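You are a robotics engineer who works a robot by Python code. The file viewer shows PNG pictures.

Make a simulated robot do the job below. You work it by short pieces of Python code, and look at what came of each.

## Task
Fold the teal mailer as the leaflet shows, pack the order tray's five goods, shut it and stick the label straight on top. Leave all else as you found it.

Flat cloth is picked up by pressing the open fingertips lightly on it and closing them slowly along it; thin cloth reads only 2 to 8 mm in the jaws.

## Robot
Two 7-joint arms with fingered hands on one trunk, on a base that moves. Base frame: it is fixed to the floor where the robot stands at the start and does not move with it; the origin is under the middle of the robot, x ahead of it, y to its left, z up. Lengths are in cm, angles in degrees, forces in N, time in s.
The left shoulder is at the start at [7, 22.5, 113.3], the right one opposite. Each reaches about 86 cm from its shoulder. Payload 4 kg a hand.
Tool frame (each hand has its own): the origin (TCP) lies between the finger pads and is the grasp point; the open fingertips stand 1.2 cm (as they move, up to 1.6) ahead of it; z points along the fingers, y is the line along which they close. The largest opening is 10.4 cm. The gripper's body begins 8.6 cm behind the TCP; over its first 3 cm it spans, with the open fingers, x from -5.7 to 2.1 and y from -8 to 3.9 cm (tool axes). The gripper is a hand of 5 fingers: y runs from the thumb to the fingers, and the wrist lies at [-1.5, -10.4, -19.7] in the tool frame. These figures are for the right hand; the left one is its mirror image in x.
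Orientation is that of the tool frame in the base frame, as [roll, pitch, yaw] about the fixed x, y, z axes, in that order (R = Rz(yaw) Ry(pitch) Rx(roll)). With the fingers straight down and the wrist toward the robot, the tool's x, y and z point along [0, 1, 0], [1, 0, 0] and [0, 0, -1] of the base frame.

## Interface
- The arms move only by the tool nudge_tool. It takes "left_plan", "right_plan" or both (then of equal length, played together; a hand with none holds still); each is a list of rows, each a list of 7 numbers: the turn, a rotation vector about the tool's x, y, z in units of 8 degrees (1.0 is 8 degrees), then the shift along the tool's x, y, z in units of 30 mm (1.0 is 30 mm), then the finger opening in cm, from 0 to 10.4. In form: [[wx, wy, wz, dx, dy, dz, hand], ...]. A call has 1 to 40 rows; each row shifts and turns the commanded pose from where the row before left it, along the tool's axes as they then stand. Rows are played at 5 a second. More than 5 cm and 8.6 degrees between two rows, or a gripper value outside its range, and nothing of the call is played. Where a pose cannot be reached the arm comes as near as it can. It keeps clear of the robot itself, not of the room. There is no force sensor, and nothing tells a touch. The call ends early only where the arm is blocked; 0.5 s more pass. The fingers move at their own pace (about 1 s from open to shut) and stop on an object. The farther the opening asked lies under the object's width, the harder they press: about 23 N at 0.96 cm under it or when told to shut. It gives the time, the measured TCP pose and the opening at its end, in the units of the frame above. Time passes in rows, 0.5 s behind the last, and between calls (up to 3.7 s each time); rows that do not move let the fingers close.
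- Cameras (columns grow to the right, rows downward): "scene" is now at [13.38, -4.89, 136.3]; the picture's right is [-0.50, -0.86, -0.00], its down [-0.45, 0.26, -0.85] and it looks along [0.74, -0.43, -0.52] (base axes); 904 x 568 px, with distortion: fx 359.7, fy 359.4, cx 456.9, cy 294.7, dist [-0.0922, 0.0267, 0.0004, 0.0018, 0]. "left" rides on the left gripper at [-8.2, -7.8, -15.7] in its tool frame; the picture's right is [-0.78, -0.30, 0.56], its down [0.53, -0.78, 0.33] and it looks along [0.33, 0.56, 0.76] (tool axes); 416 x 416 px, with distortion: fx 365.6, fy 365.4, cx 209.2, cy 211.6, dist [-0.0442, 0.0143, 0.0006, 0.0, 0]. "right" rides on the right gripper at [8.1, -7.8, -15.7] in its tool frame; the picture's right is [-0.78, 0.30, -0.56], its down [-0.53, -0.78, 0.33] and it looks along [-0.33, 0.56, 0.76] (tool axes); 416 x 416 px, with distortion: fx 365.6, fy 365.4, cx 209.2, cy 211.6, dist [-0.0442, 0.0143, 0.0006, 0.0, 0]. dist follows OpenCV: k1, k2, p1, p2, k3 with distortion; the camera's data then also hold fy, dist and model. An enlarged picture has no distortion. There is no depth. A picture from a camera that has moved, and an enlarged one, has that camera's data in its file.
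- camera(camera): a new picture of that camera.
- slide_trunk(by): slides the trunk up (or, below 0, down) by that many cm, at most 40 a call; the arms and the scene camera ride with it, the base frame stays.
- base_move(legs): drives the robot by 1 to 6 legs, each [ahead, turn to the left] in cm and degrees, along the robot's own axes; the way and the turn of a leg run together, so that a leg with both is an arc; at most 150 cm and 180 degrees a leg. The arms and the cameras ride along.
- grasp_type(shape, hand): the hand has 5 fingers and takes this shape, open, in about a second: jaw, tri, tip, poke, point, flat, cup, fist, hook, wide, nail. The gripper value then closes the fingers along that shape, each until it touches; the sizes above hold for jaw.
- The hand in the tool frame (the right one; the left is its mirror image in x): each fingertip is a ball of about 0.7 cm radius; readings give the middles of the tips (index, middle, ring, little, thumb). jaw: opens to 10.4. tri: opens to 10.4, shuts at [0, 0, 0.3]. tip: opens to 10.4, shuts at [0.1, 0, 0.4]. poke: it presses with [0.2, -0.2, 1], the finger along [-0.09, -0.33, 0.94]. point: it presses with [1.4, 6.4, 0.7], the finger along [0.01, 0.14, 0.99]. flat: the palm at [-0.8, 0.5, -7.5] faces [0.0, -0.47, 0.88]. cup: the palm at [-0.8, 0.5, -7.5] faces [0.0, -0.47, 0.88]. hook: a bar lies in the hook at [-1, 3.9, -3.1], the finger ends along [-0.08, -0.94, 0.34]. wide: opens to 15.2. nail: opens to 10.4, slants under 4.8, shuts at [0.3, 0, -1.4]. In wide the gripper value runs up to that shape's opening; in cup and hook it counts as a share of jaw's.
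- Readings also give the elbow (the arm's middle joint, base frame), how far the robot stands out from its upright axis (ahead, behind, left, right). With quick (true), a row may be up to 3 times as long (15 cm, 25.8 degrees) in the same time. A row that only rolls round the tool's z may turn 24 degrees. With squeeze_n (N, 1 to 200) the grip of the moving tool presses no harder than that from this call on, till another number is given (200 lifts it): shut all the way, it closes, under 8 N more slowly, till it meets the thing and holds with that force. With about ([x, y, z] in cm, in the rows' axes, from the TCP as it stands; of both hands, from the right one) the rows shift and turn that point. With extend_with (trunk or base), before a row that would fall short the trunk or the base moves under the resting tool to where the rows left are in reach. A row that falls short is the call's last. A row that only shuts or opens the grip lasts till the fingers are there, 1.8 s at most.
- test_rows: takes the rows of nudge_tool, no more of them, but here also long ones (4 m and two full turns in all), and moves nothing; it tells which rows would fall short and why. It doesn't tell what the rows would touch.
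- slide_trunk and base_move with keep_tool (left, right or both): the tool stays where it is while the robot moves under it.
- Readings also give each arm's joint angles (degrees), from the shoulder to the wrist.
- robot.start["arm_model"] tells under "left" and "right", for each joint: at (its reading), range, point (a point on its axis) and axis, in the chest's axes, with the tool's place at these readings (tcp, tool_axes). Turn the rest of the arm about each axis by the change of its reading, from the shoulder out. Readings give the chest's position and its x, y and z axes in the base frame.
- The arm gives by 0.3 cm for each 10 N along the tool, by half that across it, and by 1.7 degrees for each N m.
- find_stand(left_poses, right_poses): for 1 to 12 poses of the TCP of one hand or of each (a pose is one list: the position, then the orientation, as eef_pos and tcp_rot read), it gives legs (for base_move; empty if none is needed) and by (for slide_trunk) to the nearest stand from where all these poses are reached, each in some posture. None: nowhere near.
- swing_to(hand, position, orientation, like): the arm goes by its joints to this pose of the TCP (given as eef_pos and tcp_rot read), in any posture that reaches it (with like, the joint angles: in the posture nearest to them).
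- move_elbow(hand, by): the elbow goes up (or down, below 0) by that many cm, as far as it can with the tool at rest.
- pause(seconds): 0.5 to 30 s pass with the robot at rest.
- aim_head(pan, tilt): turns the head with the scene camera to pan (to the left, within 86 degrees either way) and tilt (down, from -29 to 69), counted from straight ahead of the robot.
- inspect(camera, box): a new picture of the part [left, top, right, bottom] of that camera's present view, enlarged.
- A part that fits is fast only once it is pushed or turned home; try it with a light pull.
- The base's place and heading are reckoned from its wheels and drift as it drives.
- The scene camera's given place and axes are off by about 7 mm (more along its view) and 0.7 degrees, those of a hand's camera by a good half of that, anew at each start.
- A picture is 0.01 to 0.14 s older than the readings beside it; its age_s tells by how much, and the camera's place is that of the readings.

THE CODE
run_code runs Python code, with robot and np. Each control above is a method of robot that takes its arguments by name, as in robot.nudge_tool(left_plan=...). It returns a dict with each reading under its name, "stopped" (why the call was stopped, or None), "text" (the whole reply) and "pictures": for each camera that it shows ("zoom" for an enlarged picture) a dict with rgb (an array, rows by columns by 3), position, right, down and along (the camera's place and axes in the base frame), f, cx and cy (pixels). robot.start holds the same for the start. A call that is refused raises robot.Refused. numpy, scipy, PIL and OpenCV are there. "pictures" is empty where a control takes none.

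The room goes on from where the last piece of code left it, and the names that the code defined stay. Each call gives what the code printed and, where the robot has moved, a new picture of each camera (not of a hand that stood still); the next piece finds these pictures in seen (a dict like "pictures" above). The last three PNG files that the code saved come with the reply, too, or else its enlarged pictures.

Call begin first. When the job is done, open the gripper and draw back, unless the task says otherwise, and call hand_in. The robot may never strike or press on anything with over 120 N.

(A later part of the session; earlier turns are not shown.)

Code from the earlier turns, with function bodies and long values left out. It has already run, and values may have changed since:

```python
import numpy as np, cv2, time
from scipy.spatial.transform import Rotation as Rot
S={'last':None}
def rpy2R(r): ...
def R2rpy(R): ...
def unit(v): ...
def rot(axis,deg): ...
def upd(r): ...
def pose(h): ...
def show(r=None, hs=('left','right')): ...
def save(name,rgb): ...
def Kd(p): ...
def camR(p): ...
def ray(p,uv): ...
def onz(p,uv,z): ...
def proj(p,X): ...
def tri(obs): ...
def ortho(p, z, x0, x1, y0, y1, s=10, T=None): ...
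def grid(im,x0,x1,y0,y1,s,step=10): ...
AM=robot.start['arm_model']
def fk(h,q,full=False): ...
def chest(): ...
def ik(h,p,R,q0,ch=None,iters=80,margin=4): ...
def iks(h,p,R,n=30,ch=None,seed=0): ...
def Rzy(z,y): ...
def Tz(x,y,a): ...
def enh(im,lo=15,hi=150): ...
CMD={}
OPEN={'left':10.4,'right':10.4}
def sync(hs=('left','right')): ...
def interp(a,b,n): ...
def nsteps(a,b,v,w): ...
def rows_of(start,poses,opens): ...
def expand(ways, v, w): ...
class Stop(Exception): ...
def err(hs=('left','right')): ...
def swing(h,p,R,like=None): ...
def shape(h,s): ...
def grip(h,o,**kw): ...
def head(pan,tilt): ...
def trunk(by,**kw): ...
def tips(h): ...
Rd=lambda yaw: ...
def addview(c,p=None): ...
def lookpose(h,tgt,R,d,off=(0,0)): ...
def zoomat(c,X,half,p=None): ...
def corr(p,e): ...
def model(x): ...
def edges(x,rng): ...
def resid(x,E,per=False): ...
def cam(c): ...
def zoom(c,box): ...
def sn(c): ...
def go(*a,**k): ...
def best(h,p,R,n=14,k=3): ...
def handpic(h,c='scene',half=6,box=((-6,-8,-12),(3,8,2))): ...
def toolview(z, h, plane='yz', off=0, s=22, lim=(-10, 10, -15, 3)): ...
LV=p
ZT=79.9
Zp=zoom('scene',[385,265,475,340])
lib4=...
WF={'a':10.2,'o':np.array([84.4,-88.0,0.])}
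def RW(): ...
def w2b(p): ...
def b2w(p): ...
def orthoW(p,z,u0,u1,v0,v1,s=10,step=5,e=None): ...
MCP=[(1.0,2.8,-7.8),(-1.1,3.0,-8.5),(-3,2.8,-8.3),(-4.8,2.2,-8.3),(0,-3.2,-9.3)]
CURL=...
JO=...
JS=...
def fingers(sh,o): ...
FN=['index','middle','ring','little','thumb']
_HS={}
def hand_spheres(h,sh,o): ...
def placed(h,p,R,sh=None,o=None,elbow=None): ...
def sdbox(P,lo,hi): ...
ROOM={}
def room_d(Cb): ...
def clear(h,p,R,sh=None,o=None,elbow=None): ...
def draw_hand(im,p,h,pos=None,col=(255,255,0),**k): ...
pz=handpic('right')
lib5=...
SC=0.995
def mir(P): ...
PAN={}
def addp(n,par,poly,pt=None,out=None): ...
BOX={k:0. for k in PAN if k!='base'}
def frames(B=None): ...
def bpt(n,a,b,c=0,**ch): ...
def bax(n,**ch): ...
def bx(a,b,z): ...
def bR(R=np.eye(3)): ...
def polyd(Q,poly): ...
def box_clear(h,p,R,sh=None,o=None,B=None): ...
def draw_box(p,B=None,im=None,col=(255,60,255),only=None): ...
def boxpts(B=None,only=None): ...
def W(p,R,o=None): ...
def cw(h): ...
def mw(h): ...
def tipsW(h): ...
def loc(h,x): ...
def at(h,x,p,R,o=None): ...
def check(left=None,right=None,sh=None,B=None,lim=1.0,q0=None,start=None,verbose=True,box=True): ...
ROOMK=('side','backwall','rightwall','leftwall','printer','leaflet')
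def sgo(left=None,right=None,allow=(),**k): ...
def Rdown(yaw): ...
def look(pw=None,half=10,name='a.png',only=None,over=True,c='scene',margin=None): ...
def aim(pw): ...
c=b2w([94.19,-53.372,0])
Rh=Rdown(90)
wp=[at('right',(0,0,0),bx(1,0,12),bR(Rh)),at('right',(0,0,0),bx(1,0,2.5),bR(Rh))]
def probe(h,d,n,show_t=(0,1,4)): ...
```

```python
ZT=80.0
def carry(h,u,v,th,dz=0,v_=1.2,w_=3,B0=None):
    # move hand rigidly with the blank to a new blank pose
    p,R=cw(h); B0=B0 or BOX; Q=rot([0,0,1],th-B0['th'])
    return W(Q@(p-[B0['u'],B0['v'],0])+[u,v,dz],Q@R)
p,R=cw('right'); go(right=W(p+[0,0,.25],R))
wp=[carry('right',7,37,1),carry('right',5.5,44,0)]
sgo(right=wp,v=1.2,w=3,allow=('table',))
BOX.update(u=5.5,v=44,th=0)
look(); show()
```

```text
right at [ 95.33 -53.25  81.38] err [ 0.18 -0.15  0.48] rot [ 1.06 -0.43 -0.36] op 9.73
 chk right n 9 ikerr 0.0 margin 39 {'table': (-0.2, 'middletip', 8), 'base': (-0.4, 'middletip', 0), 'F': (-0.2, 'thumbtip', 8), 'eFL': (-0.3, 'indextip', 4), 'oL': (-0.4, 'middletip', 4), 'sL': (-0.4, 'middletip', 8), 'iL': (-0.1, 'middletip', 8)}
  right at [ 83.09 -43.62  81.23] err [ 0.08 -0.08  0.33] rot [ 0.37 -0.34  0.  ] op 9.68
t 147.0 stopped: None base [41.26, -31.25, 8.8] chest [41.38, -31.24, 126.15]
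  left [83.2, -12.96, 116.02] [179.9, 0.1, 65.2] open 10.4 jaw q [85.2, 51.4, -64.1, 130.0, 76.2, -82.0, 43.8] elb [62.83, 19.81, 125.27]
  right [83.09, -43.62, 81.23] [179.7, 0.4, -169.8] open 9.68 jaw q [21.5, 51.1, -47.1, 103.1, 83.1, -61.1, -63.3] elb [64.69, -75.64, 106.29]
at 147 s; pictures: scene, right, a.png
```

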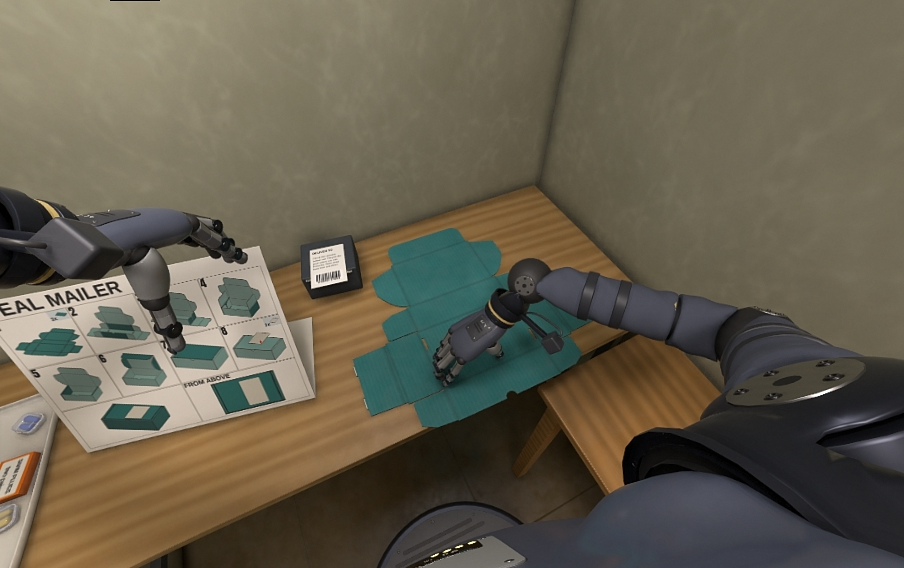

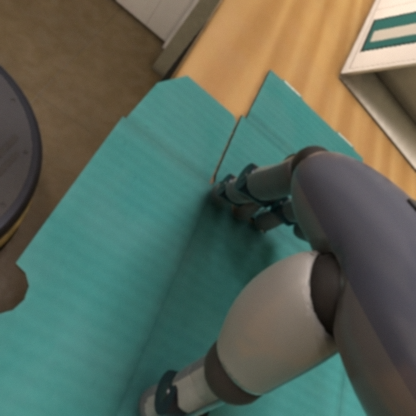

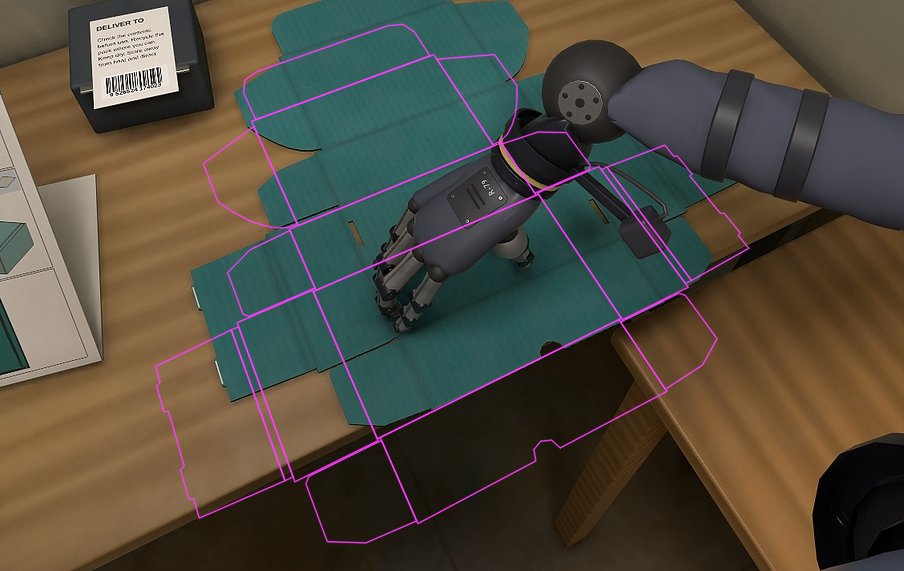

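```python
lib6=r'''
from scipy.optimize import minimize, least_squares
from scipy.ndimage import map_coordinates
def _edges():
    E=[]
    for n,P in PAN.items():
        poly=P['poly']
        for a,b in zip(poly,np.roll(poly,-1,0)):
            hinge=None
            for m,Q in PAN.items():
                if Q['pt'] is not None and (m==n or Q['par']==n):
                    if all(np.linalg.norm(np.cross(x-Q['pt'],Q['ax']))<.05 for x in (a,b)): hinge=m
            if hinge is not None and hinge!=n: continue
            L=np.linalg.norm(b-a); k=max(1,int(L/.9))
            for t in (np.arange(k)+.5)/k: E.append((n,a+(b-a)*t,(b-a)/L,hinge))
    for s in (1,-1):
        for t in (1,-1):
            for a in (2.6,3.3,4,4.7):
                for b in (10.45,10.98): E.append(('base',np.array([t*a,s*b,0])*SC,np.array([1.,0,0]),None))
    return E
EDG=_edges(); EP=np.array([e[1] for e in EDG]); ED=np.array([e[2] for e in EDG]); EN=np.array([e[0] for e in EDG]); EH=[e[3] for e in EDG]
EI={n:np.where(EN==n)[0] for n in PAN}
def epts(B):
    T=frames(B); X=np.zeros_like(EP); D=np.zeros_like(EP)
    for n,(R,t) in T.items(): X[EI[n]]=EP[EI[n]]@R.T+t; D[EI[n]]=ED[EI[n]]@R.T
    return X,D,T
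def inpoly(Q,poly):
    A=poly[:,:2]; Bb=np.roll(A,-1,0); e=Bb-A; w=Q[:,None,:2]-A[None]
    c=((A[None,:,1]>Q[:,None,1])!=(Bb[None,:,1]>Q[:,None,1]))&(w[...,0]<e[None,:,0]*w[...,1]/np.where(np.abs(e[:,1])<1e-9,1e-9,e[:,1])[None]); return c.sum(1)%2==1
def visible(p,X,T,B):
    o=b2w(p['position']); vis=np.array([h is None or abs(B[h])>25 for h in EH])
    for n,(R,t) in T.items():
        a=(o-t)@R; Q=(X-t)@R; s=Q[:,2]/np.where(np.abs(Q[:,2]-a[2])<1e-9,1e-9,Q[:,2]-a[2]); L=np.linalg.norm(a-Q,axis=1)
        c=(s*L>.5)&(s<1)&(EN!=n)
        if c.any(): i=np.where(c)[0]; vis[i[inpoly(Q[i]+(a-Q[i])*s[i,None],PAN[n]['poly'])]]=False
    return vis
def fproj(p,X):
    Xc=(X-p['position'])@camR(p); K,d=Kd(p); z=np.maximum(Xc[:,2],1); a=Xc[:,0]/z; b=Xc[:,1]/z; r2=a*a+b*b; k=1+d[0]*r2+d[1]*r2*r2
    return np.c_[(a*k+2*d[2]*a*b+d[3]*(r2+2*a*a))*K[0,0]+K[0,2],(b*k+d[2]*(r2+2*b*b)+2*d[3]*a*b)*K[1,1]+K[1,2]]
def prep(p):
    if 'DT' in p: return p
    im=p['rgb'].astype(np.float32); g=cv2.GaussianBlur(im,(0,0),1.0); T=(g[...,1]-g[...,0])/(g[...,1]+g[...,0]+8)
    teal=(T>.13); wood=(g[...,0]-g[...,2])/(g[...,0]+g[...,2]+8)>.12
    near=cv2.dilate(teal.astype(np.uint8),np.ones((7,7),np.uint8))>0
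    F=np.log(g[...,1]+8)*170+T*260; gx=cv2.Sobel(F,cv2.CV_32F,1,0); gy=cv2.Sobel(F,cv2.CV_32F,0,1)
    F2=np.log(g[...,1]+8)*170; gx2=cv2.Sobel(F2,cv2.CV_32F,1,0); gy2=cv2.Sobel(F2,cv2.CV_32F,0,1); m=np.hypot(gx2,gy2)>np.hypot(gx,gy)*1.5; gx[m]=gx2[m]; gy[m]=gy2[m]
    E=(cv2.Canny(gx.astype(np.int16),gy.astype(np.int16),45,90,L2gradient=True)>0)&near
    unk=cv2.morphologyEx((~teal&~wood).astype(np.uint8),cv2.MORPH_OPEN,np.ones((9,9),np.uint8))
    ang=(np.arctan2(gy,gx)+np.pi/2)%np.pi; DT=[]
    for k in range(12):
        dd=np.abs((ang-k*np.pi/12+np.pi/2)%np.pi-np.pi/2); DT.append(cv2.distanceTransform((~(E&(dd<np.radians(17)))).astype(np.uint8),cv2.DIST_L2,5))
    p['DT']=np.array(DT); p['E']=E; p['teal']=teal; p['unk']=cv2.dilate(unk,np.ones((3,3),np.uint8))>0; p['wood']=cv2.erode(wood.astype(np.uint8),np.ones((3,3),np.uint8))>0; return p
def fcost(ps,B,tau,vis=None,sel=None):
    X,D,T=epts(B); tot=0; V=[]
    for j,p in enumerate(ps):
        v=visible(p,X,T,B) if vis is None else vis[j]; V.append(v)
        if sel is not None: v=v&sel
        Xb=w2b(X[v]); uv=fproj(p,Xb); d=fproj(p,Xb+D[v]@RW().T*.1)-uv; H,Wd=p['E'].shape
        ok=(uv[:,0]>1)&(uv[:,0]<Wd-2)&(uv[:,1]>1)&(uv[:,1]<H-2); uv=uv[ok]; d=d[ok]
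        k=np.round((np.arctan2(d[:,1],d[:,0])%np.pi)/(np.pi/12))%12
        dd=map_coordinates(p['DT'],[k,uv[:,1],uv[:,0]],order=1)*np.linalg.norm(Xb[ok]-p['position'],axis=1)/p['f']
        wgt=np.clip(np.linalg.norm(d,axis=1)*np.linalg.norm(Xb[ok]-p['position'],axis=1)/p['f']/.1,0,1)
        sc=np.exp(-(dd/tau)**2); iu=uv.round().astype(int)
        tot+=((sc-0.5*(1-sc)*p['wood'][iu[:,1],iu[:,0]]*(dd>tau)-.15*(~p['unk'][iu[:,1],iu[:,0]]))*wgt).sum()
    return -tot,V
def desc(n): return [n]+[x for m,P in PAN.items() if P['par']==n for x in desc(m)]
def fit(ps,names=('u','v','th'),scan={},taus=(1.,.4,.18),verbose=True):
    ps=[prep(p) for p in (ps if isinstance(ps,list) else [ps])]; B=dict(BOX)
    for n,rg in scan.items():
        sel=np.isin(EN,desc(n)) if n in PAN else None
        vals=np.arange(*rg); cs=[fcost(ps,dict(B,**{n:x}),.3,None,sel)[0] for x in vals]; B[n]=float(vals[int(np.argmin(cs))])
    sc=np.array([1 if n in('u','v','z') else 3 if n in('th','rx','ry') else 8 for n in names],float)
    for tau in taus:
        if not len(names): break
        V=fcost(ps,B,tau)[1]; x0=np.array([B[n] for n in names])
        f=lambda x: fcost(ps,dict(B,**dict(zip(names,x0+x*sc))),tau,V)[0]+0.3*(x**2).sum()
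        x=minimize(f,np.zeros(len(names)),method='BFGS',options=dict(eps=.02*tau+.004,maxiter=25)).x; B.update(zip(names,map(float,x0+x*sc)))
    BOX.update(B)
    if verbose: print('fit',{n:round(BOX[n],2) for n in list(names)+[n for n in scan if n not in names]},'score %.0f'%-fcost(ps,B,.2)[0])
def draw_box(p,B=None,im=None,col=(255,60,255),only=None):
    B=B or BOX; im=p['rgb'].copy() if im is None else im; X,D,T=epts(B); v=visible(p,X,T,dict(B,**{k:90 for k in PAN if k!='base'})); Xb=w2b(X)
    v&=((Xb-p['position'])@p['along'])>2
    a=fproj(p,Xb[v]-D[v]@RW().T*.2); b=fproj(p,Xb[v]+D[v]@RW().T*.2)
    for x,y in zip(a,b):
        if np.abs(x).max()<3000: cv2.line(im,tuple((x*16).astype(int)),tuple((y*16).astype(int)),col,1,cv2.LINE_AA,4)
    return im
def st(): print({k:round(float(v),1) for k,v in BOX.items() if abs(v)>.05})
'''
open('lib6.py','w').write(lib6); exec(lib6)
p,R=cw('right'); go(right=W(p+[0,0,6],R))
c=b2w(onz(S['z'],[(551,350)],80.1))[0]; print(c)
BOX.update(u=c[0]+13.2,v=c[1]+.5,th=2)
z=look(name=None); t=time.time(); fit(z,taus=(2,1,.4,.18)); print(time.time()-t); save('a.png',draw_box(z)); save('b.png',z['E']*255)
```

```text
right at [ 82.93 -43.8   86.99] err [-0.08 -0.26  0.09] rot [-0.14 -0.33  0.1 ] op 9.92
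[-1.24 39.47 80.1 ]
fit {'u': 12.04, 'v': 39.19, 'th': -0.94} score 174
0.803511381149292
at 150 s; pictures: scene, right, a.png, b.png
```

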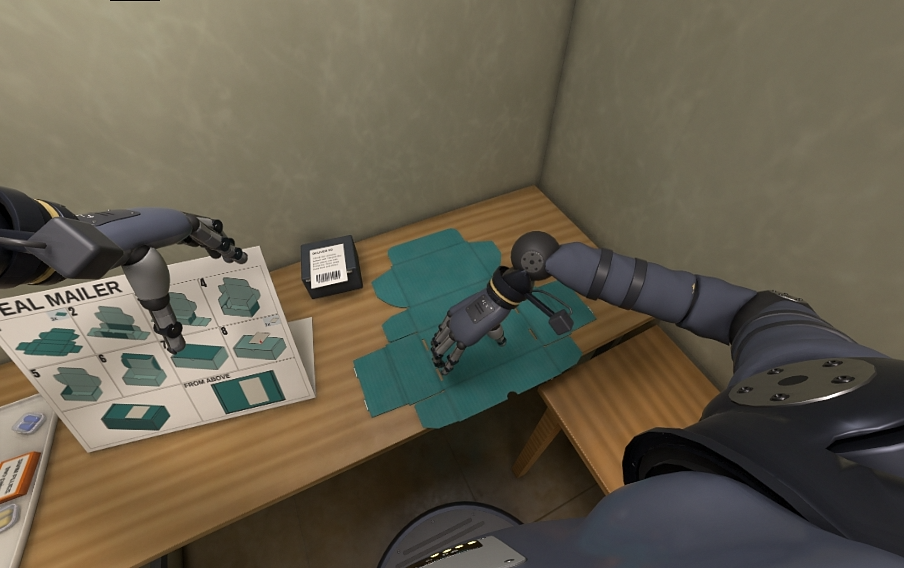

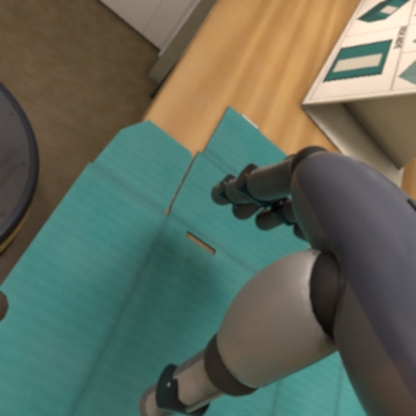

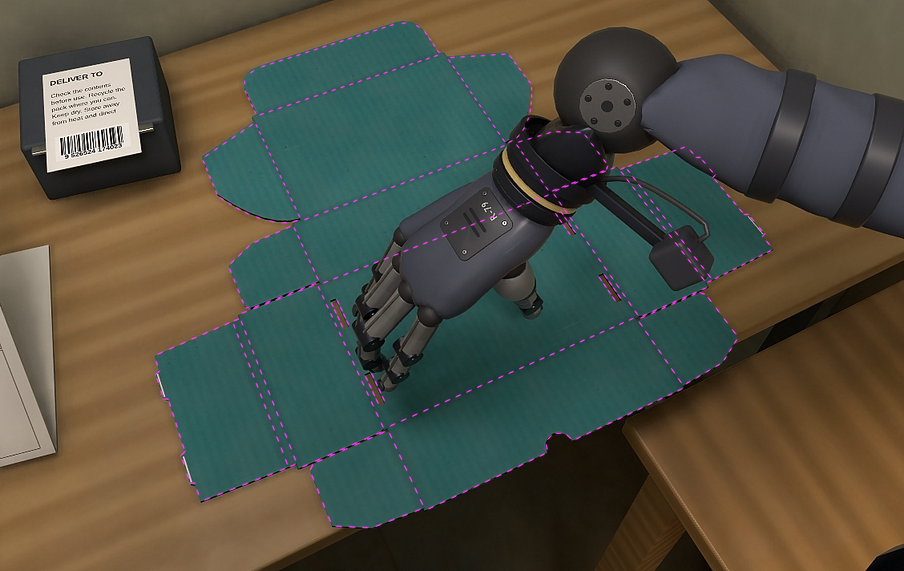

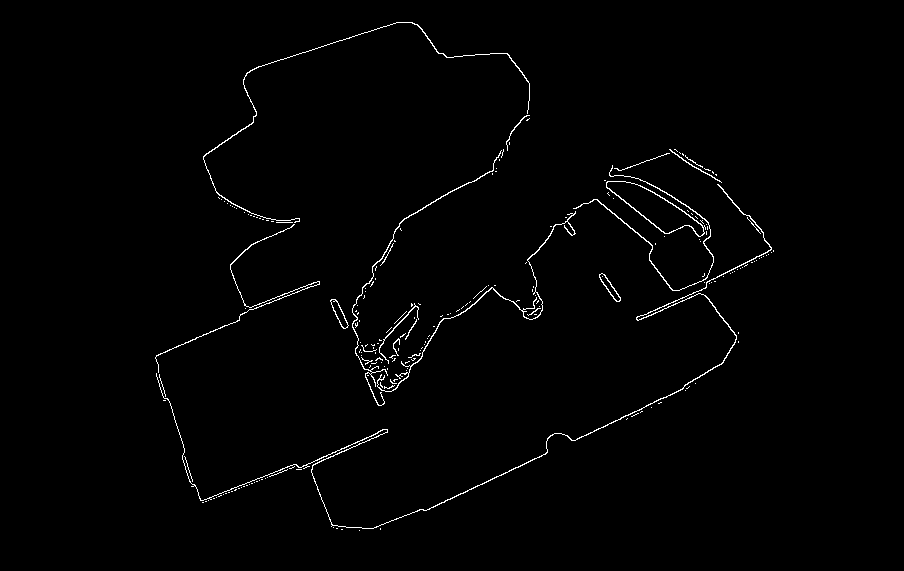

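```python
go(right=at('right',(0,0,0),bx(1,0,8),bR(Rh)))
shape('right','wide'); grip('right',15.2); upd(robot.pause(seconds=.5)); print(S['last']['right_fingertips'])
save('a.png',handpic('right',box=((-6,-10,-12),(3,10,2)))['rgb'])
```

```text
right at [ 90.41 -47.31  88.  ] err [ 0.11 -0.18  0.  ] rot [ 0.13 -0.18  0.04] op 9.92
right wide open 15.0 tips [[0.62, 8.09, -1.27], [-1.11, 8.19, -1.18], [-2.67, 8.0, -1.29], [-4.49, 7.53, -3.52], [-0.15, -8.28, -1.4]]
right open 15.19 tips [[0.65, 8.25, -1.48], [-1.08, 8.42, -1.3], [-2.68, 8.36, -1.72], [-4.64, 7.82, -3.84], [0.02, -8.46, -1.53]]
[[0.65, 8.25, -1.48], [-1.08, 8.42, -1.3], [-2.68, 8.36, -1.72], [-4.64, 7.82, -3.84], [0.02, -8.46, -1.53]]
at 153 s; pictures: scene, right, a.png
```

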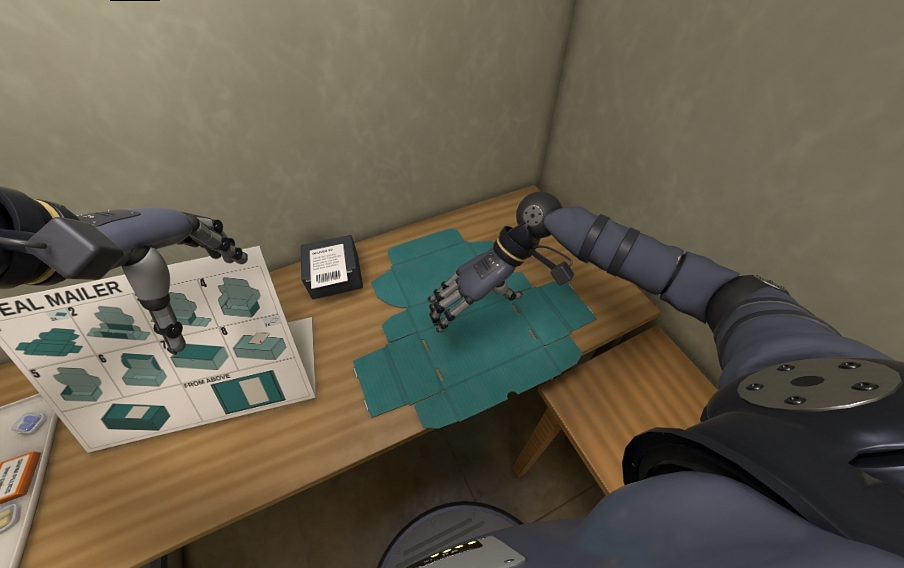

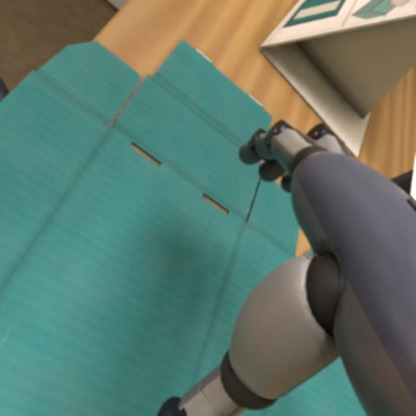

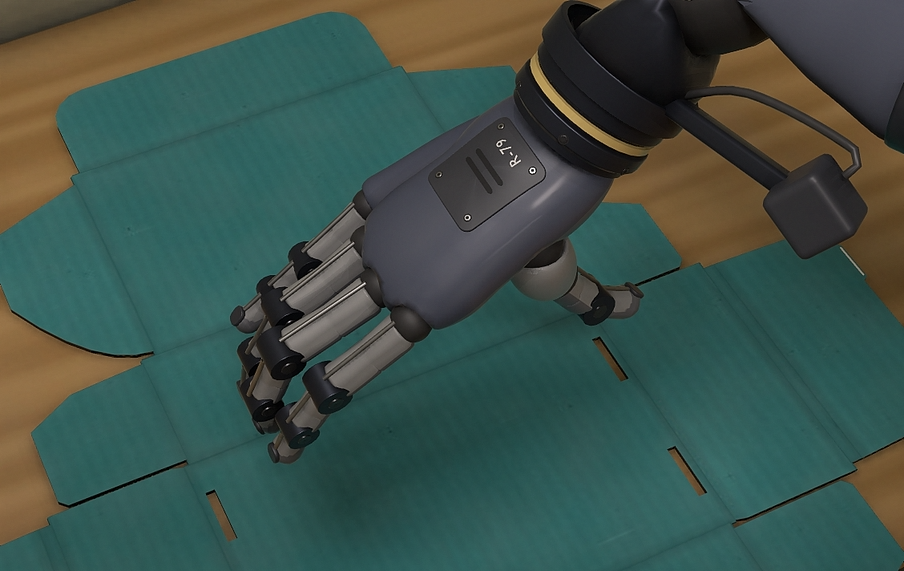

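```python
_f0=fingers
JWD=np.array([[(.8,5.9,-4.2),(.7,7.4,-2.4),(.65,8.25,-1.45)],[(-1.1,7.5,-5.6),(-1.1,8.3,-2.9),(-1.1,8.4,-1.3)],[(-2.9,6.9,-5.4),(-2.8,8,-3.1),(-2.7,8.35,-1.7)],[(-4.7,5.6,-6.1),(-4.7,6.9,-4.9),(-4.6,7.8,-3.8)],[(0,-4.9,-5),(0,-6.9,-2.3),(0,-8.45,-1.5)]])
def fingers(sh,o):
    if sh=='wide':
        if o<=10.4: return _f0('jaw',o)
        t=(o-10.4)/4.8; return np.array(JO)*(1-t)+JWD*t
    return _f0(sh,o)
go(right=at('right',(0,0,0),bx(2,0,0.1),bR(Rh)))
probe('right',(0,0,-.2),5)
```

```text
right at [ 91.56 -46.98  80.32] err [ 0.27 -0.01  0.22] rot [ 0.03 -0.2   0.14] op 15.2
cmd [14.04 39.16 79.9 ] err [ 0.34 -0.18  0.13] rot [-0.  -0.3  0. ] tipz [81.51 81.34 81.56] op 15.2
cmd [14.04 39.16 79.7 ] err [ 0.26 -0.13  0.06] rot [-0.  -0.3  0. ] tipz [81.24 81.07 81.29] op 15.2
cmd [14.04 39.16 79.5 ] err [ 0.18 -0.05  0.09] rot [-0.  -0.3  0. ] tipz [81.07 80.99 81.12] op 15.2
cmd [14.04 39.16 79.3 ] err [ 0.28 -0.05  0.32] rot [ 0.2 -0.5 -0.1] tipz [81.12 81.09 81.12] op 15.2
cmd [14.04 39.16 79.1 ] err [ 0.32 -0.02  0.47] rot [ 0.7 -0.4 -0.3] tipz [81.15 81.15 81.11] op 15.2
at 157 s; pictures: scene, right
```

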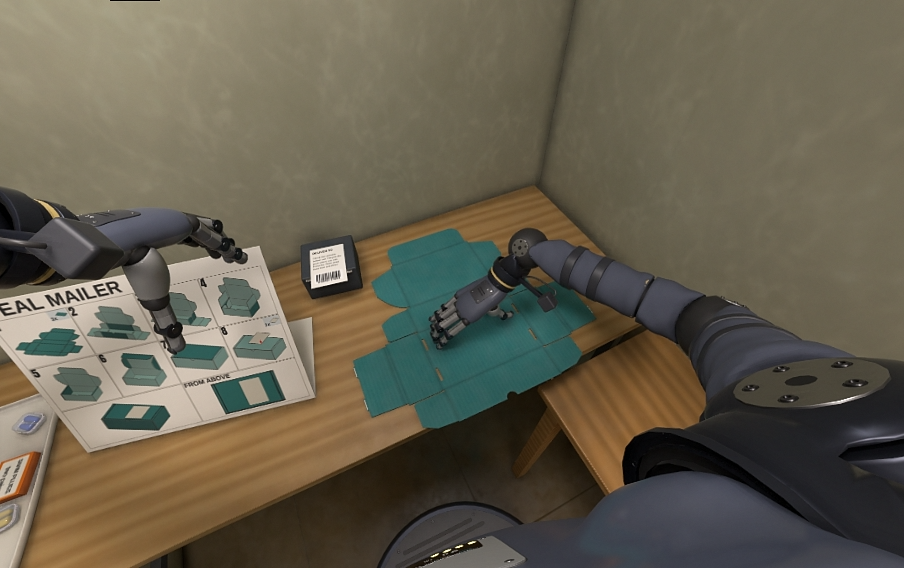

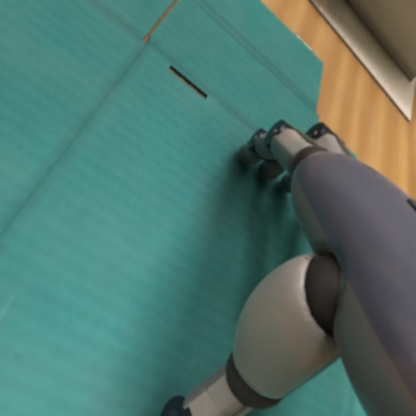

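```python
wp=[carry('right',5.5,44,0)]
sgo(right=wp,v=0.8,w=3,allow=('table',),verbose=False)
BOX.update(u=6.5,v=43.5,th=0)
z=look(name=None); fit(z,scan={'u':(4,13,.3)},taus=(2,1,.4,.18)); save('a.png',draw_box(z))
```

```text
right at [ 84.33 -43.47  79.44] err [ 0.34 -0.1   0.34] rot [ 0.54 -0.21 -0.4 ] op 15.2
fit {'u': 9.77, 'v': 41.15, 'th': -1.19} score 160
at 159 s; pictures: scene, right, a.png
```

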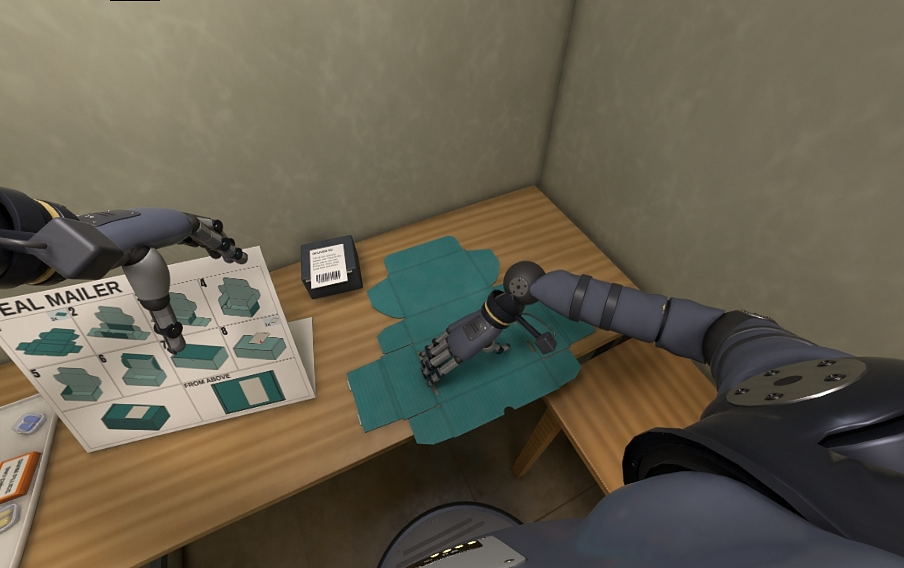

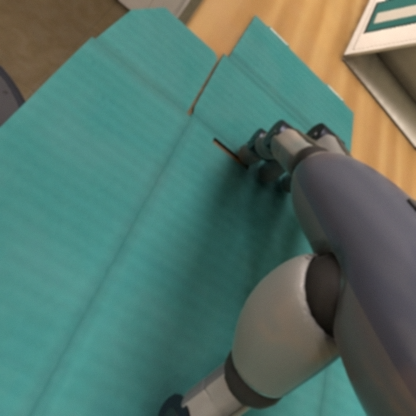

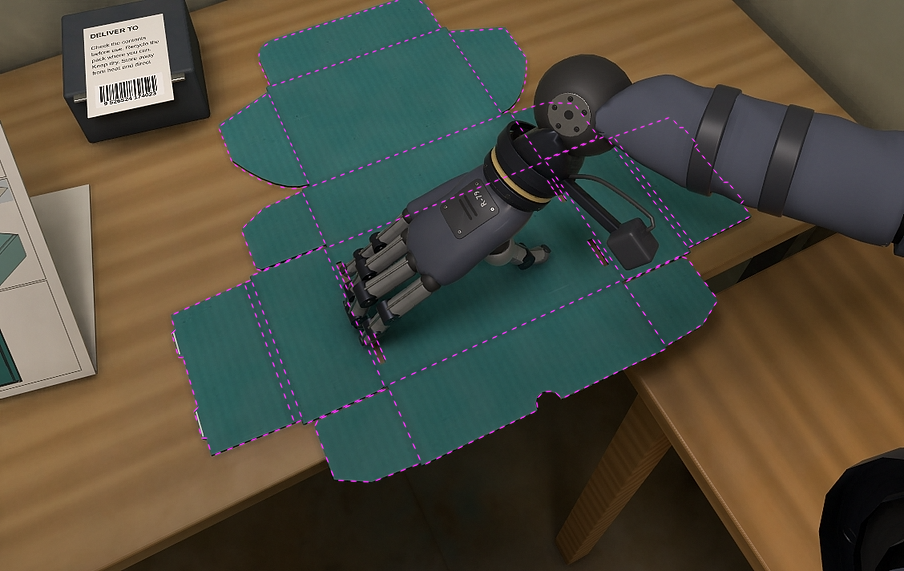

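```python
p,R=cw('right'); go(right=W(p+[0,0,10],R))
TIP={'point':(1.44,6.33,0),'poke':(.25,.1,.3)}
def Rpt(yaw,pit,roll=0):
    # tool z points along heading yaw, pitched down by pit; palm down at roll 0
    return rot([0,0,1],yaw)@rot([0,1,0],pit)@rot([1,0,0],roll)@Rzy([1,0,0],[0,0,1])
def stand(du=0,dz=0,dv=0):
    c,C=chest(); return (c+RW()@np.array([du,dv,dz]),C)
for du,dz in ((0,-12),(-6,-12),(-6,-22)):
  for yaw,pit in ((0,25),(0,40),(15,35)):
    w=at('right',TIP['point'],bx(-12.2,3,-1.5),Rpt(yaw,pit)); s=iks('right',w[0],w[1],n=8,ch=stand(du,dz))
    print(du,dz,yaw,pit,[(round(o[0]),o[1].round().tolist(),b2w(o[2]).round().tolist()) for o in s[:2]],{k:v for k,v in clear('right',w[0],w[1],'point').items() if v[0]<3})
```

```text
right at [ 84.09 -43.31  89.16] err [0.1  0.06 0.06] rot [-0.05 -0.31 -0.2 ] op 15.18
0 -12 0 25 [(19, [-47.0, 23.0, -22.0, 104.0, 34.0, 57.0, -29.0], [-47.0, 29.0, 92.0]), (6, [146.0, 141.0, 135.0, 104.0, -123.0, -72.0, 135.0], [-40.0, 21.0, 92.0])] {'table': (1.6689862123850567, 'indextip')}
0 -12 0 40 [(9, [138.0, 136.0, 138.0, 119.0, -108.0, -61.0, 122.0], [-42.0, 19.0, 95.0]), (5, [-59.0, -18.0, 12.0, 119.0, 139.0, -36.0, -145.0], [-51.0, 52.0, 96.0])] {'table': (1.6689862123850425, 'indextip')}
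0 -12 15 35 [(5, [-48.0, -18.0, 26.0, 113.0, 121.0, -57.0, -124.0], [-48.0, 51.0, 92.0]), (5, [-48.0, -18.0, 26.0, 113.0, -59.0, 57.0, 56.0], [-48.0, 51.0, 92.0])] {'table': (1.6689862123850567, 'indextip'), 'side': (-2.7325237580955166, 'wrist')}
-6 -12 0 25 [(26, [-40.0, 21.0, -20.0, 103.0, 37.0, 50.0, -30.0], [-50.0, 30.0, 89.0]), (6, [154.0, 141.0, 135.0, 103.0, -117.0, -67.0, 133.0], [-43.0, 22.0, 90.0])] {'table': (1.6689862123850567, 'indextip')}
-6 -12 0 40 [(18, [-48.0, 19.0, -15.0, 118.0, 52.0, 29.0, -46.0], [-54.0, 31.0, 92.0]), (10, [148.0, 135.0, 137.0, 118.0, -98.0, -57.0, 117.0], [-44.0, 19.0, 93.0])] {'table': (1.6689862123850425, 'indextip')}
-6 -12 15 35 [(5, [-39.0, -18.0, 25.0, 112.0, 113.0, -52.0, -118.0], [-50.0, 50.0, 89.0]), (4, [-39.0, -19.0, 26.0, 112.0, -68.0, 53.0, 63.0], [-50.0, 51.0, 89.0])] {'table': (1.6689862123850567, 'indextip'), 'side': (-2.7325237580955166, 'wrist')}
-6 -22 0 25 [(19, [-47.0, 26.0, -18.0, 125.0, 49.0, 41.0, -45.0], [-53.0, 28.0, 83.0]), (10, [149.0, 132.0, 137.0, 125.0, -108.0, -64.0, 119.0], [-43.0, 18.0, 84.0])] {'table': (1.6689862123850567, 'indextip')}
-6 -22 0 40 [(5, [145.0, 127.0, 138.0, 139.0, -87.0, -61.0, 102.0], [-43.0, 15.0, 87.0]), (5, [-57.0, 13.0, -8.0, 139.0, 69.0, 15.0, -67.0], [-58.0, 34.0, 85.0])] {'table': (1.6689862123850425, 'indextip')}
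-6 -22 15 35 [(5, [-45.0, -18.0, 24.0, 133.0, -78.0, 47.0, 81.0], [-53.0, 51.0, 81.0]), (4, [-45.0, -19.0, 24.0, 133.0, 102.0, -47.0, -99.0], [-53.0, 51.0, 81.0])] {'table': (1.6689862123850567, 'indextip'), 'side': (-2.7325237580955166, 'wrist')}
at 160 s; pictures: scene, right
```

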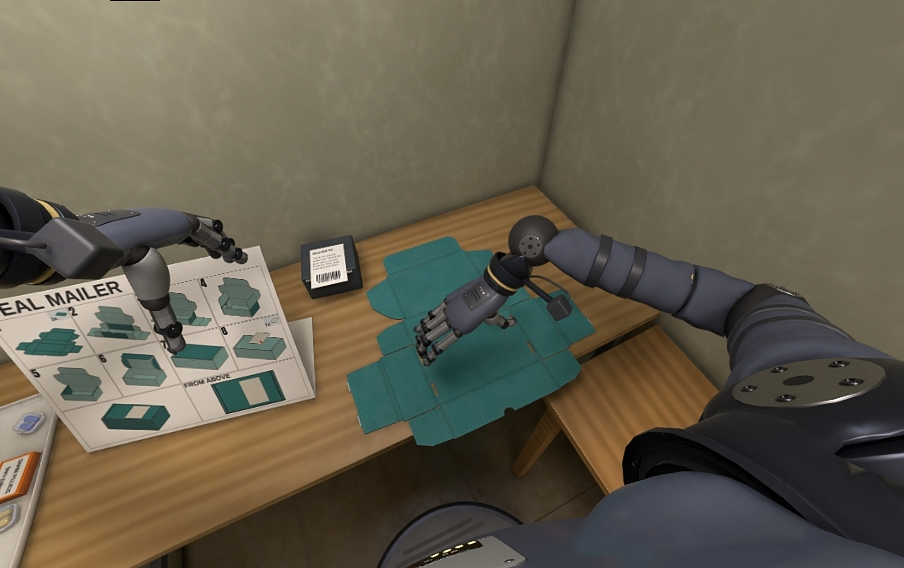

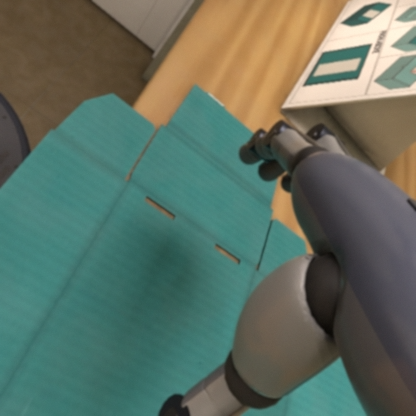

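```python
shape('right','point')
def drive(legs,**kw):
    r=upd(robot.base_move(legs=[[float(a),float(b)] for a,b in legs],**kw)); sync(); print('robot',b2w(chest()[0]),'heading',r['robot x, y, heading'][2]-WF['a'],r['stopped'], r['text'].split('clock:')[0][:200]); return r
drive([[0,-23],[-7,0]],keep_tool='right'); show()
aim(bx(5,5,0)); 
p=cam('scene'); save('b.png',orthoW(p,ZT,-12,55,-5,95,9))
z=look(name=None); fit(z,taus=(2,1,.4,.18)); save('a.png',draw_box(z))
```

```text
right point open 0.0 tips [[1.36, 6.94, -0.28], [-1.0, -0.69, -5.47], [-2.52, -1.02, -5.7], [-3.81, -1.06, -6.03], [1.65, 3.86, -2.51]]
robot [-38.39  66.37 126.22] heading -24.799999999999997 None 
t 167.6 stopped: None base [34.93, -29.51, -14.6] chest [34.86, -29.48, 126.22]
  left [80.27, -29.11, 115.89] [-179.8, 0.0, 41.6] open 10.4 jaw q [84.9, 51.4, -63.8, 129.9, 76.4, -82.2, 43.2] elb [74.74, 8.91, 124.99]
  right [84.26, -43.57, 89.26] [-179.8, 0.1, -169.9] open 0.0 point q [51.8, 15.7, -55.7, 71.5, 83.4, -84.1, -72.5] elb [59.15, -66.96, 107.31]
fit {'u': 9.45, 'v': 41.05, 'th': -1.4} score 189
at 169 s; pictures: scene, right, left, b.png, a.png
```

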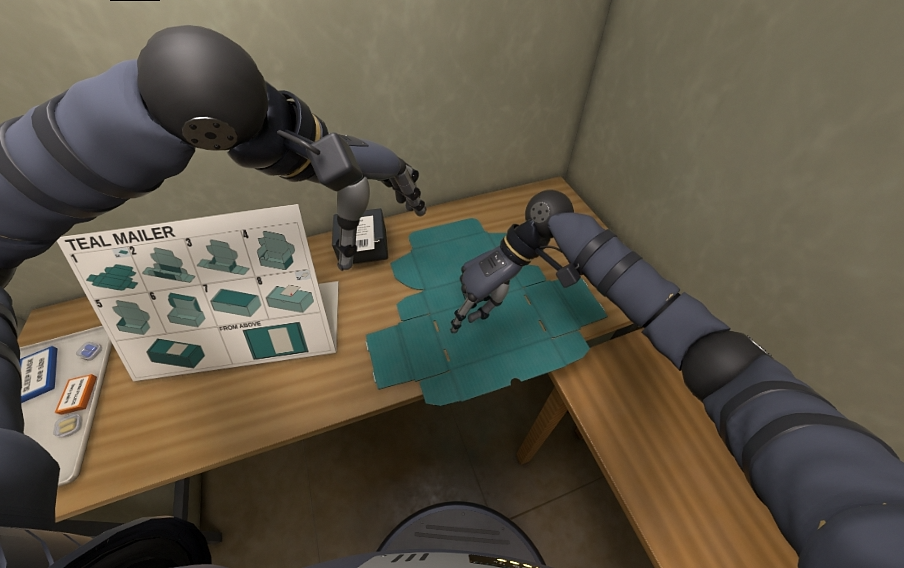

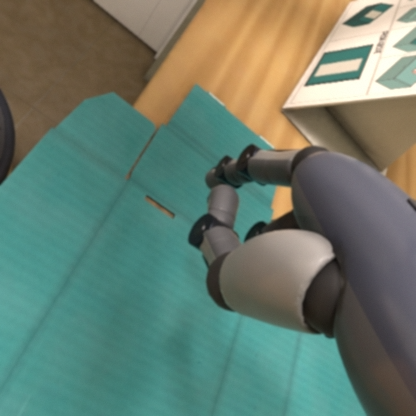

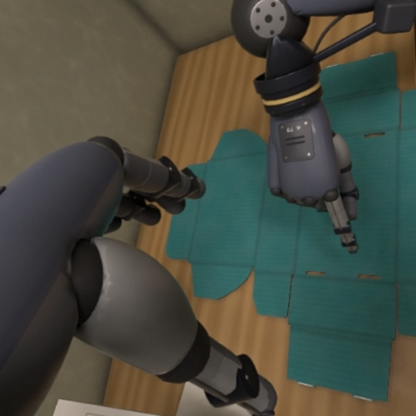

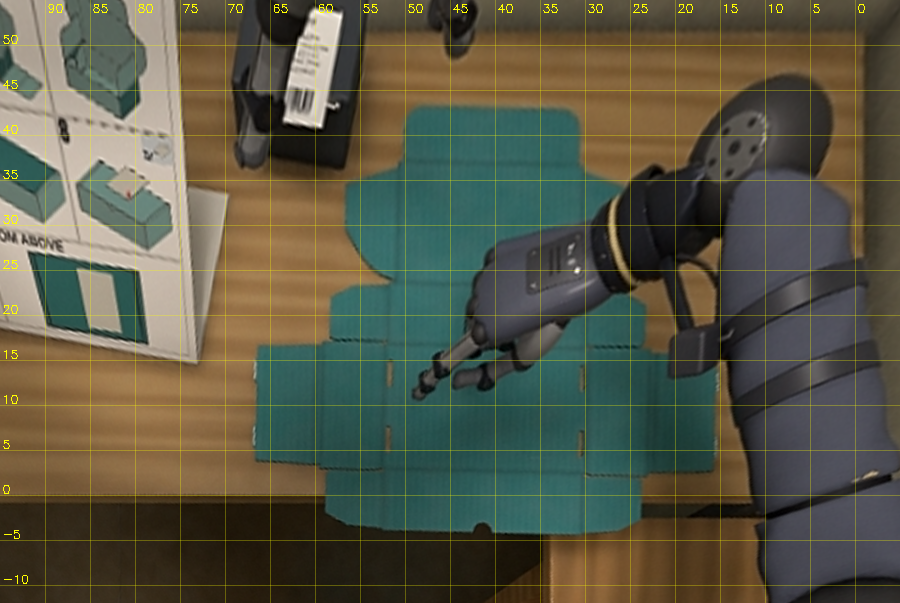

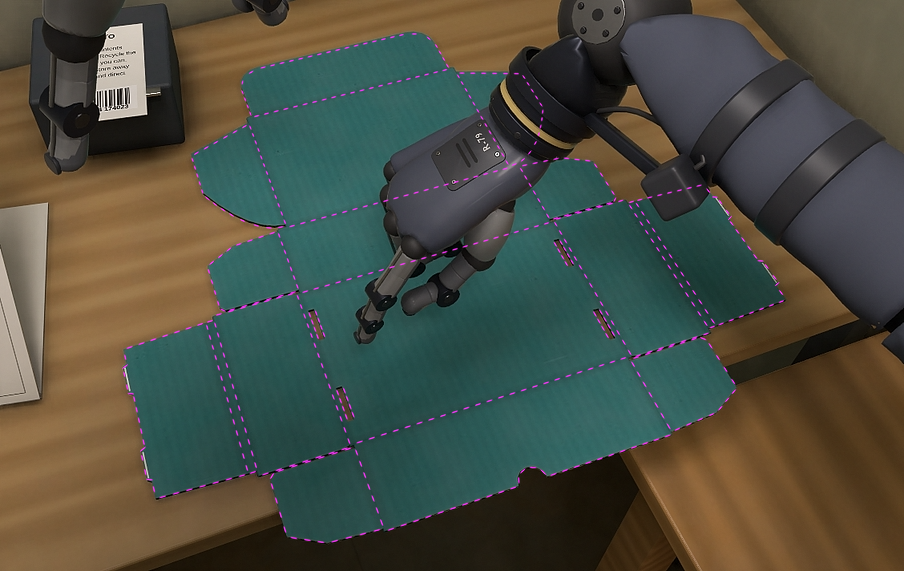

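```python
TIP['point']=(1.42,6.45,-0.05)
WF['o']=WF['o']+RW()@np.array([-0.3,-0.1,0]); BOX['u']+=.3; BOX['v']+=.1
def arc(h,n,a,b,c,angs,Rf,tip):
    return [at(h,tip,bpt(n,a,b,c,**{n:t}),Rf(t)) for t in angs]
def arcchk(h,n,angs,wps,sh=None,o=None,lim=.6,skip=()):
    for t,w in zip(angs,wps):
        d=box_clear(h,w[0],w[1],sh,o,dict(BOX,**{n:t})); d.update(clear(h,w[0],w[1],sh,o))
        print('  ',t,{k:(round(v[0],1),v[1]) for k,v in d.items() if v[0]<lim and k not in skip})
Rf=lambda t: bR(Rpt(-8,np.interp(t,[0,30,90,130],[15,20,45,55])))
angs=[0,15,30,45,60,75,90,105,120]
wF=arc('right','F',-12.4,3.5,-.85,angs,Rf,TIP['point'])
arcchk('right','F',angs,wF,lim=1.2)
pre=[at('right',TIP['point'],bx(-19,3.5,6),Rf(20)),at('right',TIP['point'],bx(-17,3.5,-2.2),Rf(0)),at('right',TIP['point'],bx(-12.4,3.5,-2.0),Rf(0))]
for dz in (0,-12):
    print(dz)
    for w in (pre[0],pre[1],wF[-1]):
        s=iks('right',w[0],w[1],n=8,ch=stand(0,dz)); print([(round(o[0]),o[1].round().tolist(),b2w(o[2]).round().tolist()) for o in s[:2]])
    w=at('left',(0,0,0),bx(.5,1,1),bR(Rdown(-90))); s=iks('left',w[0],w[1],n=8,ch=stand(0,dz)); print('L',[(round(o[0]),o[1].round().tolist(),b2w(o[2]).round().tolist()) for o in s[:2]])
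```

```text
0 {'F': (0.2, 'indextip')}
   15 {'F': (0.2, 'indextip')}
   30 {'F': (0.2, 'indextip')}
   45 {'F': (0.2, 'indextip')}
   60 {'F': (0.2, 'indextip')}
   75 {'F': (0.1, 'indextip')}
   90 {'F': (0.1, 'indextip')}
   105 {'F': (0.1, 'indextip')}
   120 {'F': (0.1, 'indextip')}
0
[(41, [-25.0, 18.0, -36.0, 82.0, 26.0, 61.0, -22.0], [-56.0, 40.0, 97.0]), (4, [-32.0, -19.0, 12.0, 83.0, 139.0, -67.0, -158.0], [-51.0, 59.0, 99.0])]
[(28, [-11.0, 5.0, -31.0, 45.0, 14.0, 80.0, -10.0], [-46.0, 44.0, 94.0]), (5, [-11.0, -18.0, 29.0, 45.0, -48.0, 87.0, 13.0], [-41.0, 53.0, 95.0])]
[(20, [55.0, 27.0, -127.0, 107.0, -40.0, -84.0, 121.0], [-25.0, 21.0, 108.0]), (17, [-25.0, -6.0, -15.0, 107.0, 2.0, -10.0, -15.0], [-51.0, 52.0, 96.0])]
L [(26, [32.0, 8.0, -41.0, 75.0, -134.0, 64.0, 146.0], [-4.0, 79.0, 99.0]), (24, [28.0, 1.0, -29.0, 75.0, 38.0, -70.0, -41.0], [-7.0, 77.0, 98.0])]
-12
[(32, [-32.0, 28.0, -37.0, 112.0, 40.0, 48.0, -40.0], [-60.0, 36.0, 88.0]), (5, [-46.0, -18.0, 2.0, 112.0, 136.0, -50.0, -150.0], [-56.0, 61.0, 91.0])]
[(40, [-25.0, 17.0, -33.0, 88.0, 24.0, 58.0, -22.0], [-55.0, 40.0, 85.0]), (7, [-33.0, -16.0, 6.0, 88.0, -35.0, 62.0, 19.0], [-51.0, 58.0, 86.0])]
[(16, [69.0, 32.0, -125.0, 128.0, -29.0, -90.0, 111.0], [-24.0, 18.0, 103.0]), (14, [-26.0, -9.0, -19.0, 128.0, -5.0, -32.0, -11.0], [-50.0, 54.0, 84.0])]
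L [(42, [50.0, 19.0, -56.0, 89.0, 60.0, -68.0, -14.0], [4.0, 82.0, 95.0]), (7, [48.0, 18.0, -54.0, 89.0, -122.0, 69.0, 165.0], [4.0, 82.0, 94.0])]
at 169 s; pictures: none, as the robot has not moved
```

```python
p,R=cw('right')
sgo(right=[W(p+[-4,-3,6],R),at('right',TIP['point'],bx(-14,3.5,14),Rpt(-5,50)),pre[0]]); show(hs=['right'])
trunk(-5,keep_tool='both'); 
RL=bR(Rdown(-90))
sgo(left=[at('left',(0,0,0),bx(-1,8,20),bR(Rdown(-80))),at('left',(0,0,0),bx(.5,1,8),RL),at('left',(0,0,0),bx(.5,1,1.9),RL)]); show()
probe('left',(0,0,-.3),4)
```

```text
chk right n 23 ikerr 0.0 margin 11 {}
  right at [ 65.02 -46.8   79.78] err [-0.14  0.02 -0.08] rot [ 0.1  -0.23 -0.1 ] op 0.0
t 174.0 stopped: None base [34.95, -29.52, -14.6] chest [34.83, -29.45, 126.22]
  right [65.02, -46.8, 79.78] [108.1, -0.1, 90.7] open 0.0 point q [-30.6, 6.7, -19.4, 82.0, 3.8, 58.4, -7.5] elb [20.29, -52.3, 97.08]
 chk left n 21 ikerr 0.0 margin 19 {'table': (0.8, 'middletip', 20), 'base': (0.6, 'middletip', 20)}
  left at [ 86.75 -44.68  81.92] err [-0.02  0.19  0.02] rot [-0.1  -0.02 -0.1 ] op 10.4
t 178.8 stopped: None base [34.95, -29.52, -14.6] chest [34.77, -29.53, 121.37]
  left [86.75, -44.68, 81.92] [179.9, 0.0, 8.7] open 10.4 jaw q [59.7, 23.4, -80.4, 83.1, 69.4, -47.1, -10.8] elb [76.11, -5.02, 106.09]
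  right [64.9, -46.92, 79.76] [108.3, -0.1, 90.8] open 0.0 point q [-36.0, 8.3, -19.0, 95.4, 4.1, 50.2, -8.5] elb [17.86, -52.7, 93.57]
cmd [10.27 42.13 81.6 ] err [0.01 0.08 0.07] rot [-0.1 -0.1 -0.1] tipz [81.38 81.3  81.47] op 10.4
cmd [10.27 42.13 81.3 ] err [-0.08 -0.05  0.21] rot [-0.2  0.  -0.1] tipz [81.23 81.15 81.3 ] op 10.4
cmd [10.27 42.13 81.  ] err [-0.11 -0.08  0.3 ] rot [-0.8 -0.2 -0.2] tipz [81.08 81.01 81.03] op 10.35
cmd [10.27 42.13 80.7 ] err [-0.   -0.01  0.62] rot [-1.2 -0.2 -0.1] tipz [81.14 81.2  80.94] op 10.3
at 181 s; pictures: scene, right, left
```

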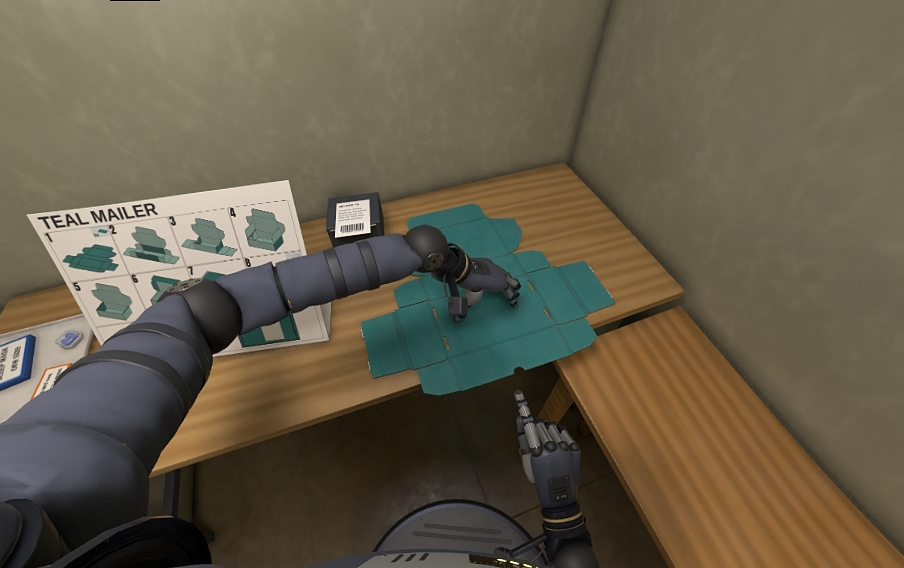

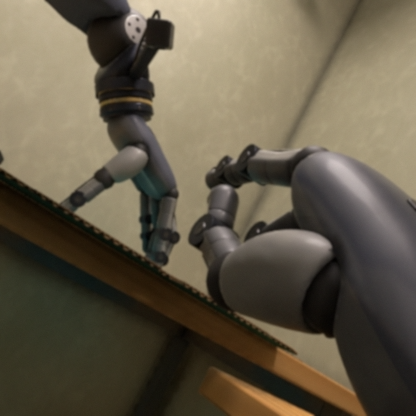

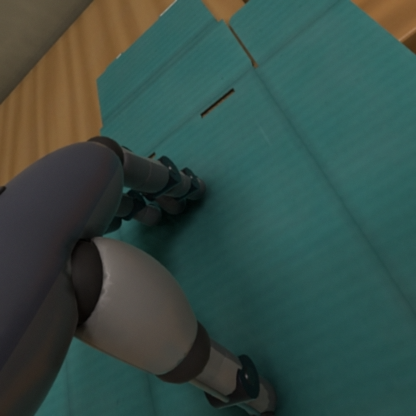

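```python
sgo(right=pre[1:],v=1.5)
go(right=wF[:5],v=0.8,w=4)
BOX['F']=60
z=look(name=None,only=['base','F','eFL','eFR','iL','iR','B']); fit(z,('u','v','th','F','eFL','eFR'),scan={'F':(0,100,2)}); save('a.png',draw_box(z)); err()
```

```text
chk right n 8 ikerr 0.0 margin 24 {}
  right at [ 71.76 -45.57  71.57] err [-0.28  0.24 -0.19] rot [-0.   0.1 -0.2] op 0.0
  right at [ 71.75 -45.49  78.85] err [-0.5   0.05 -0.05] rot [ 0.1  0.  -0.2] op 9.59
fit {'u': 10.08, 'v': 40.96, 'th': -1.72, 'F': 46.71, 'eFL': 1.33, 'eFR': 4.0} score 105
  left at [ 87.03 -44.83  81.67] err [0.26 0.04 0.97] rot [-1.41 -0.72 -0.  ] op 9.79
  right at [ 71.75 -45.49  78.85] err [-0.5   0.05 -0.05] rot [ 0.1  0.  -0.2] op 9.59
at 186 s; pictures: scene, right, left, a.png
```

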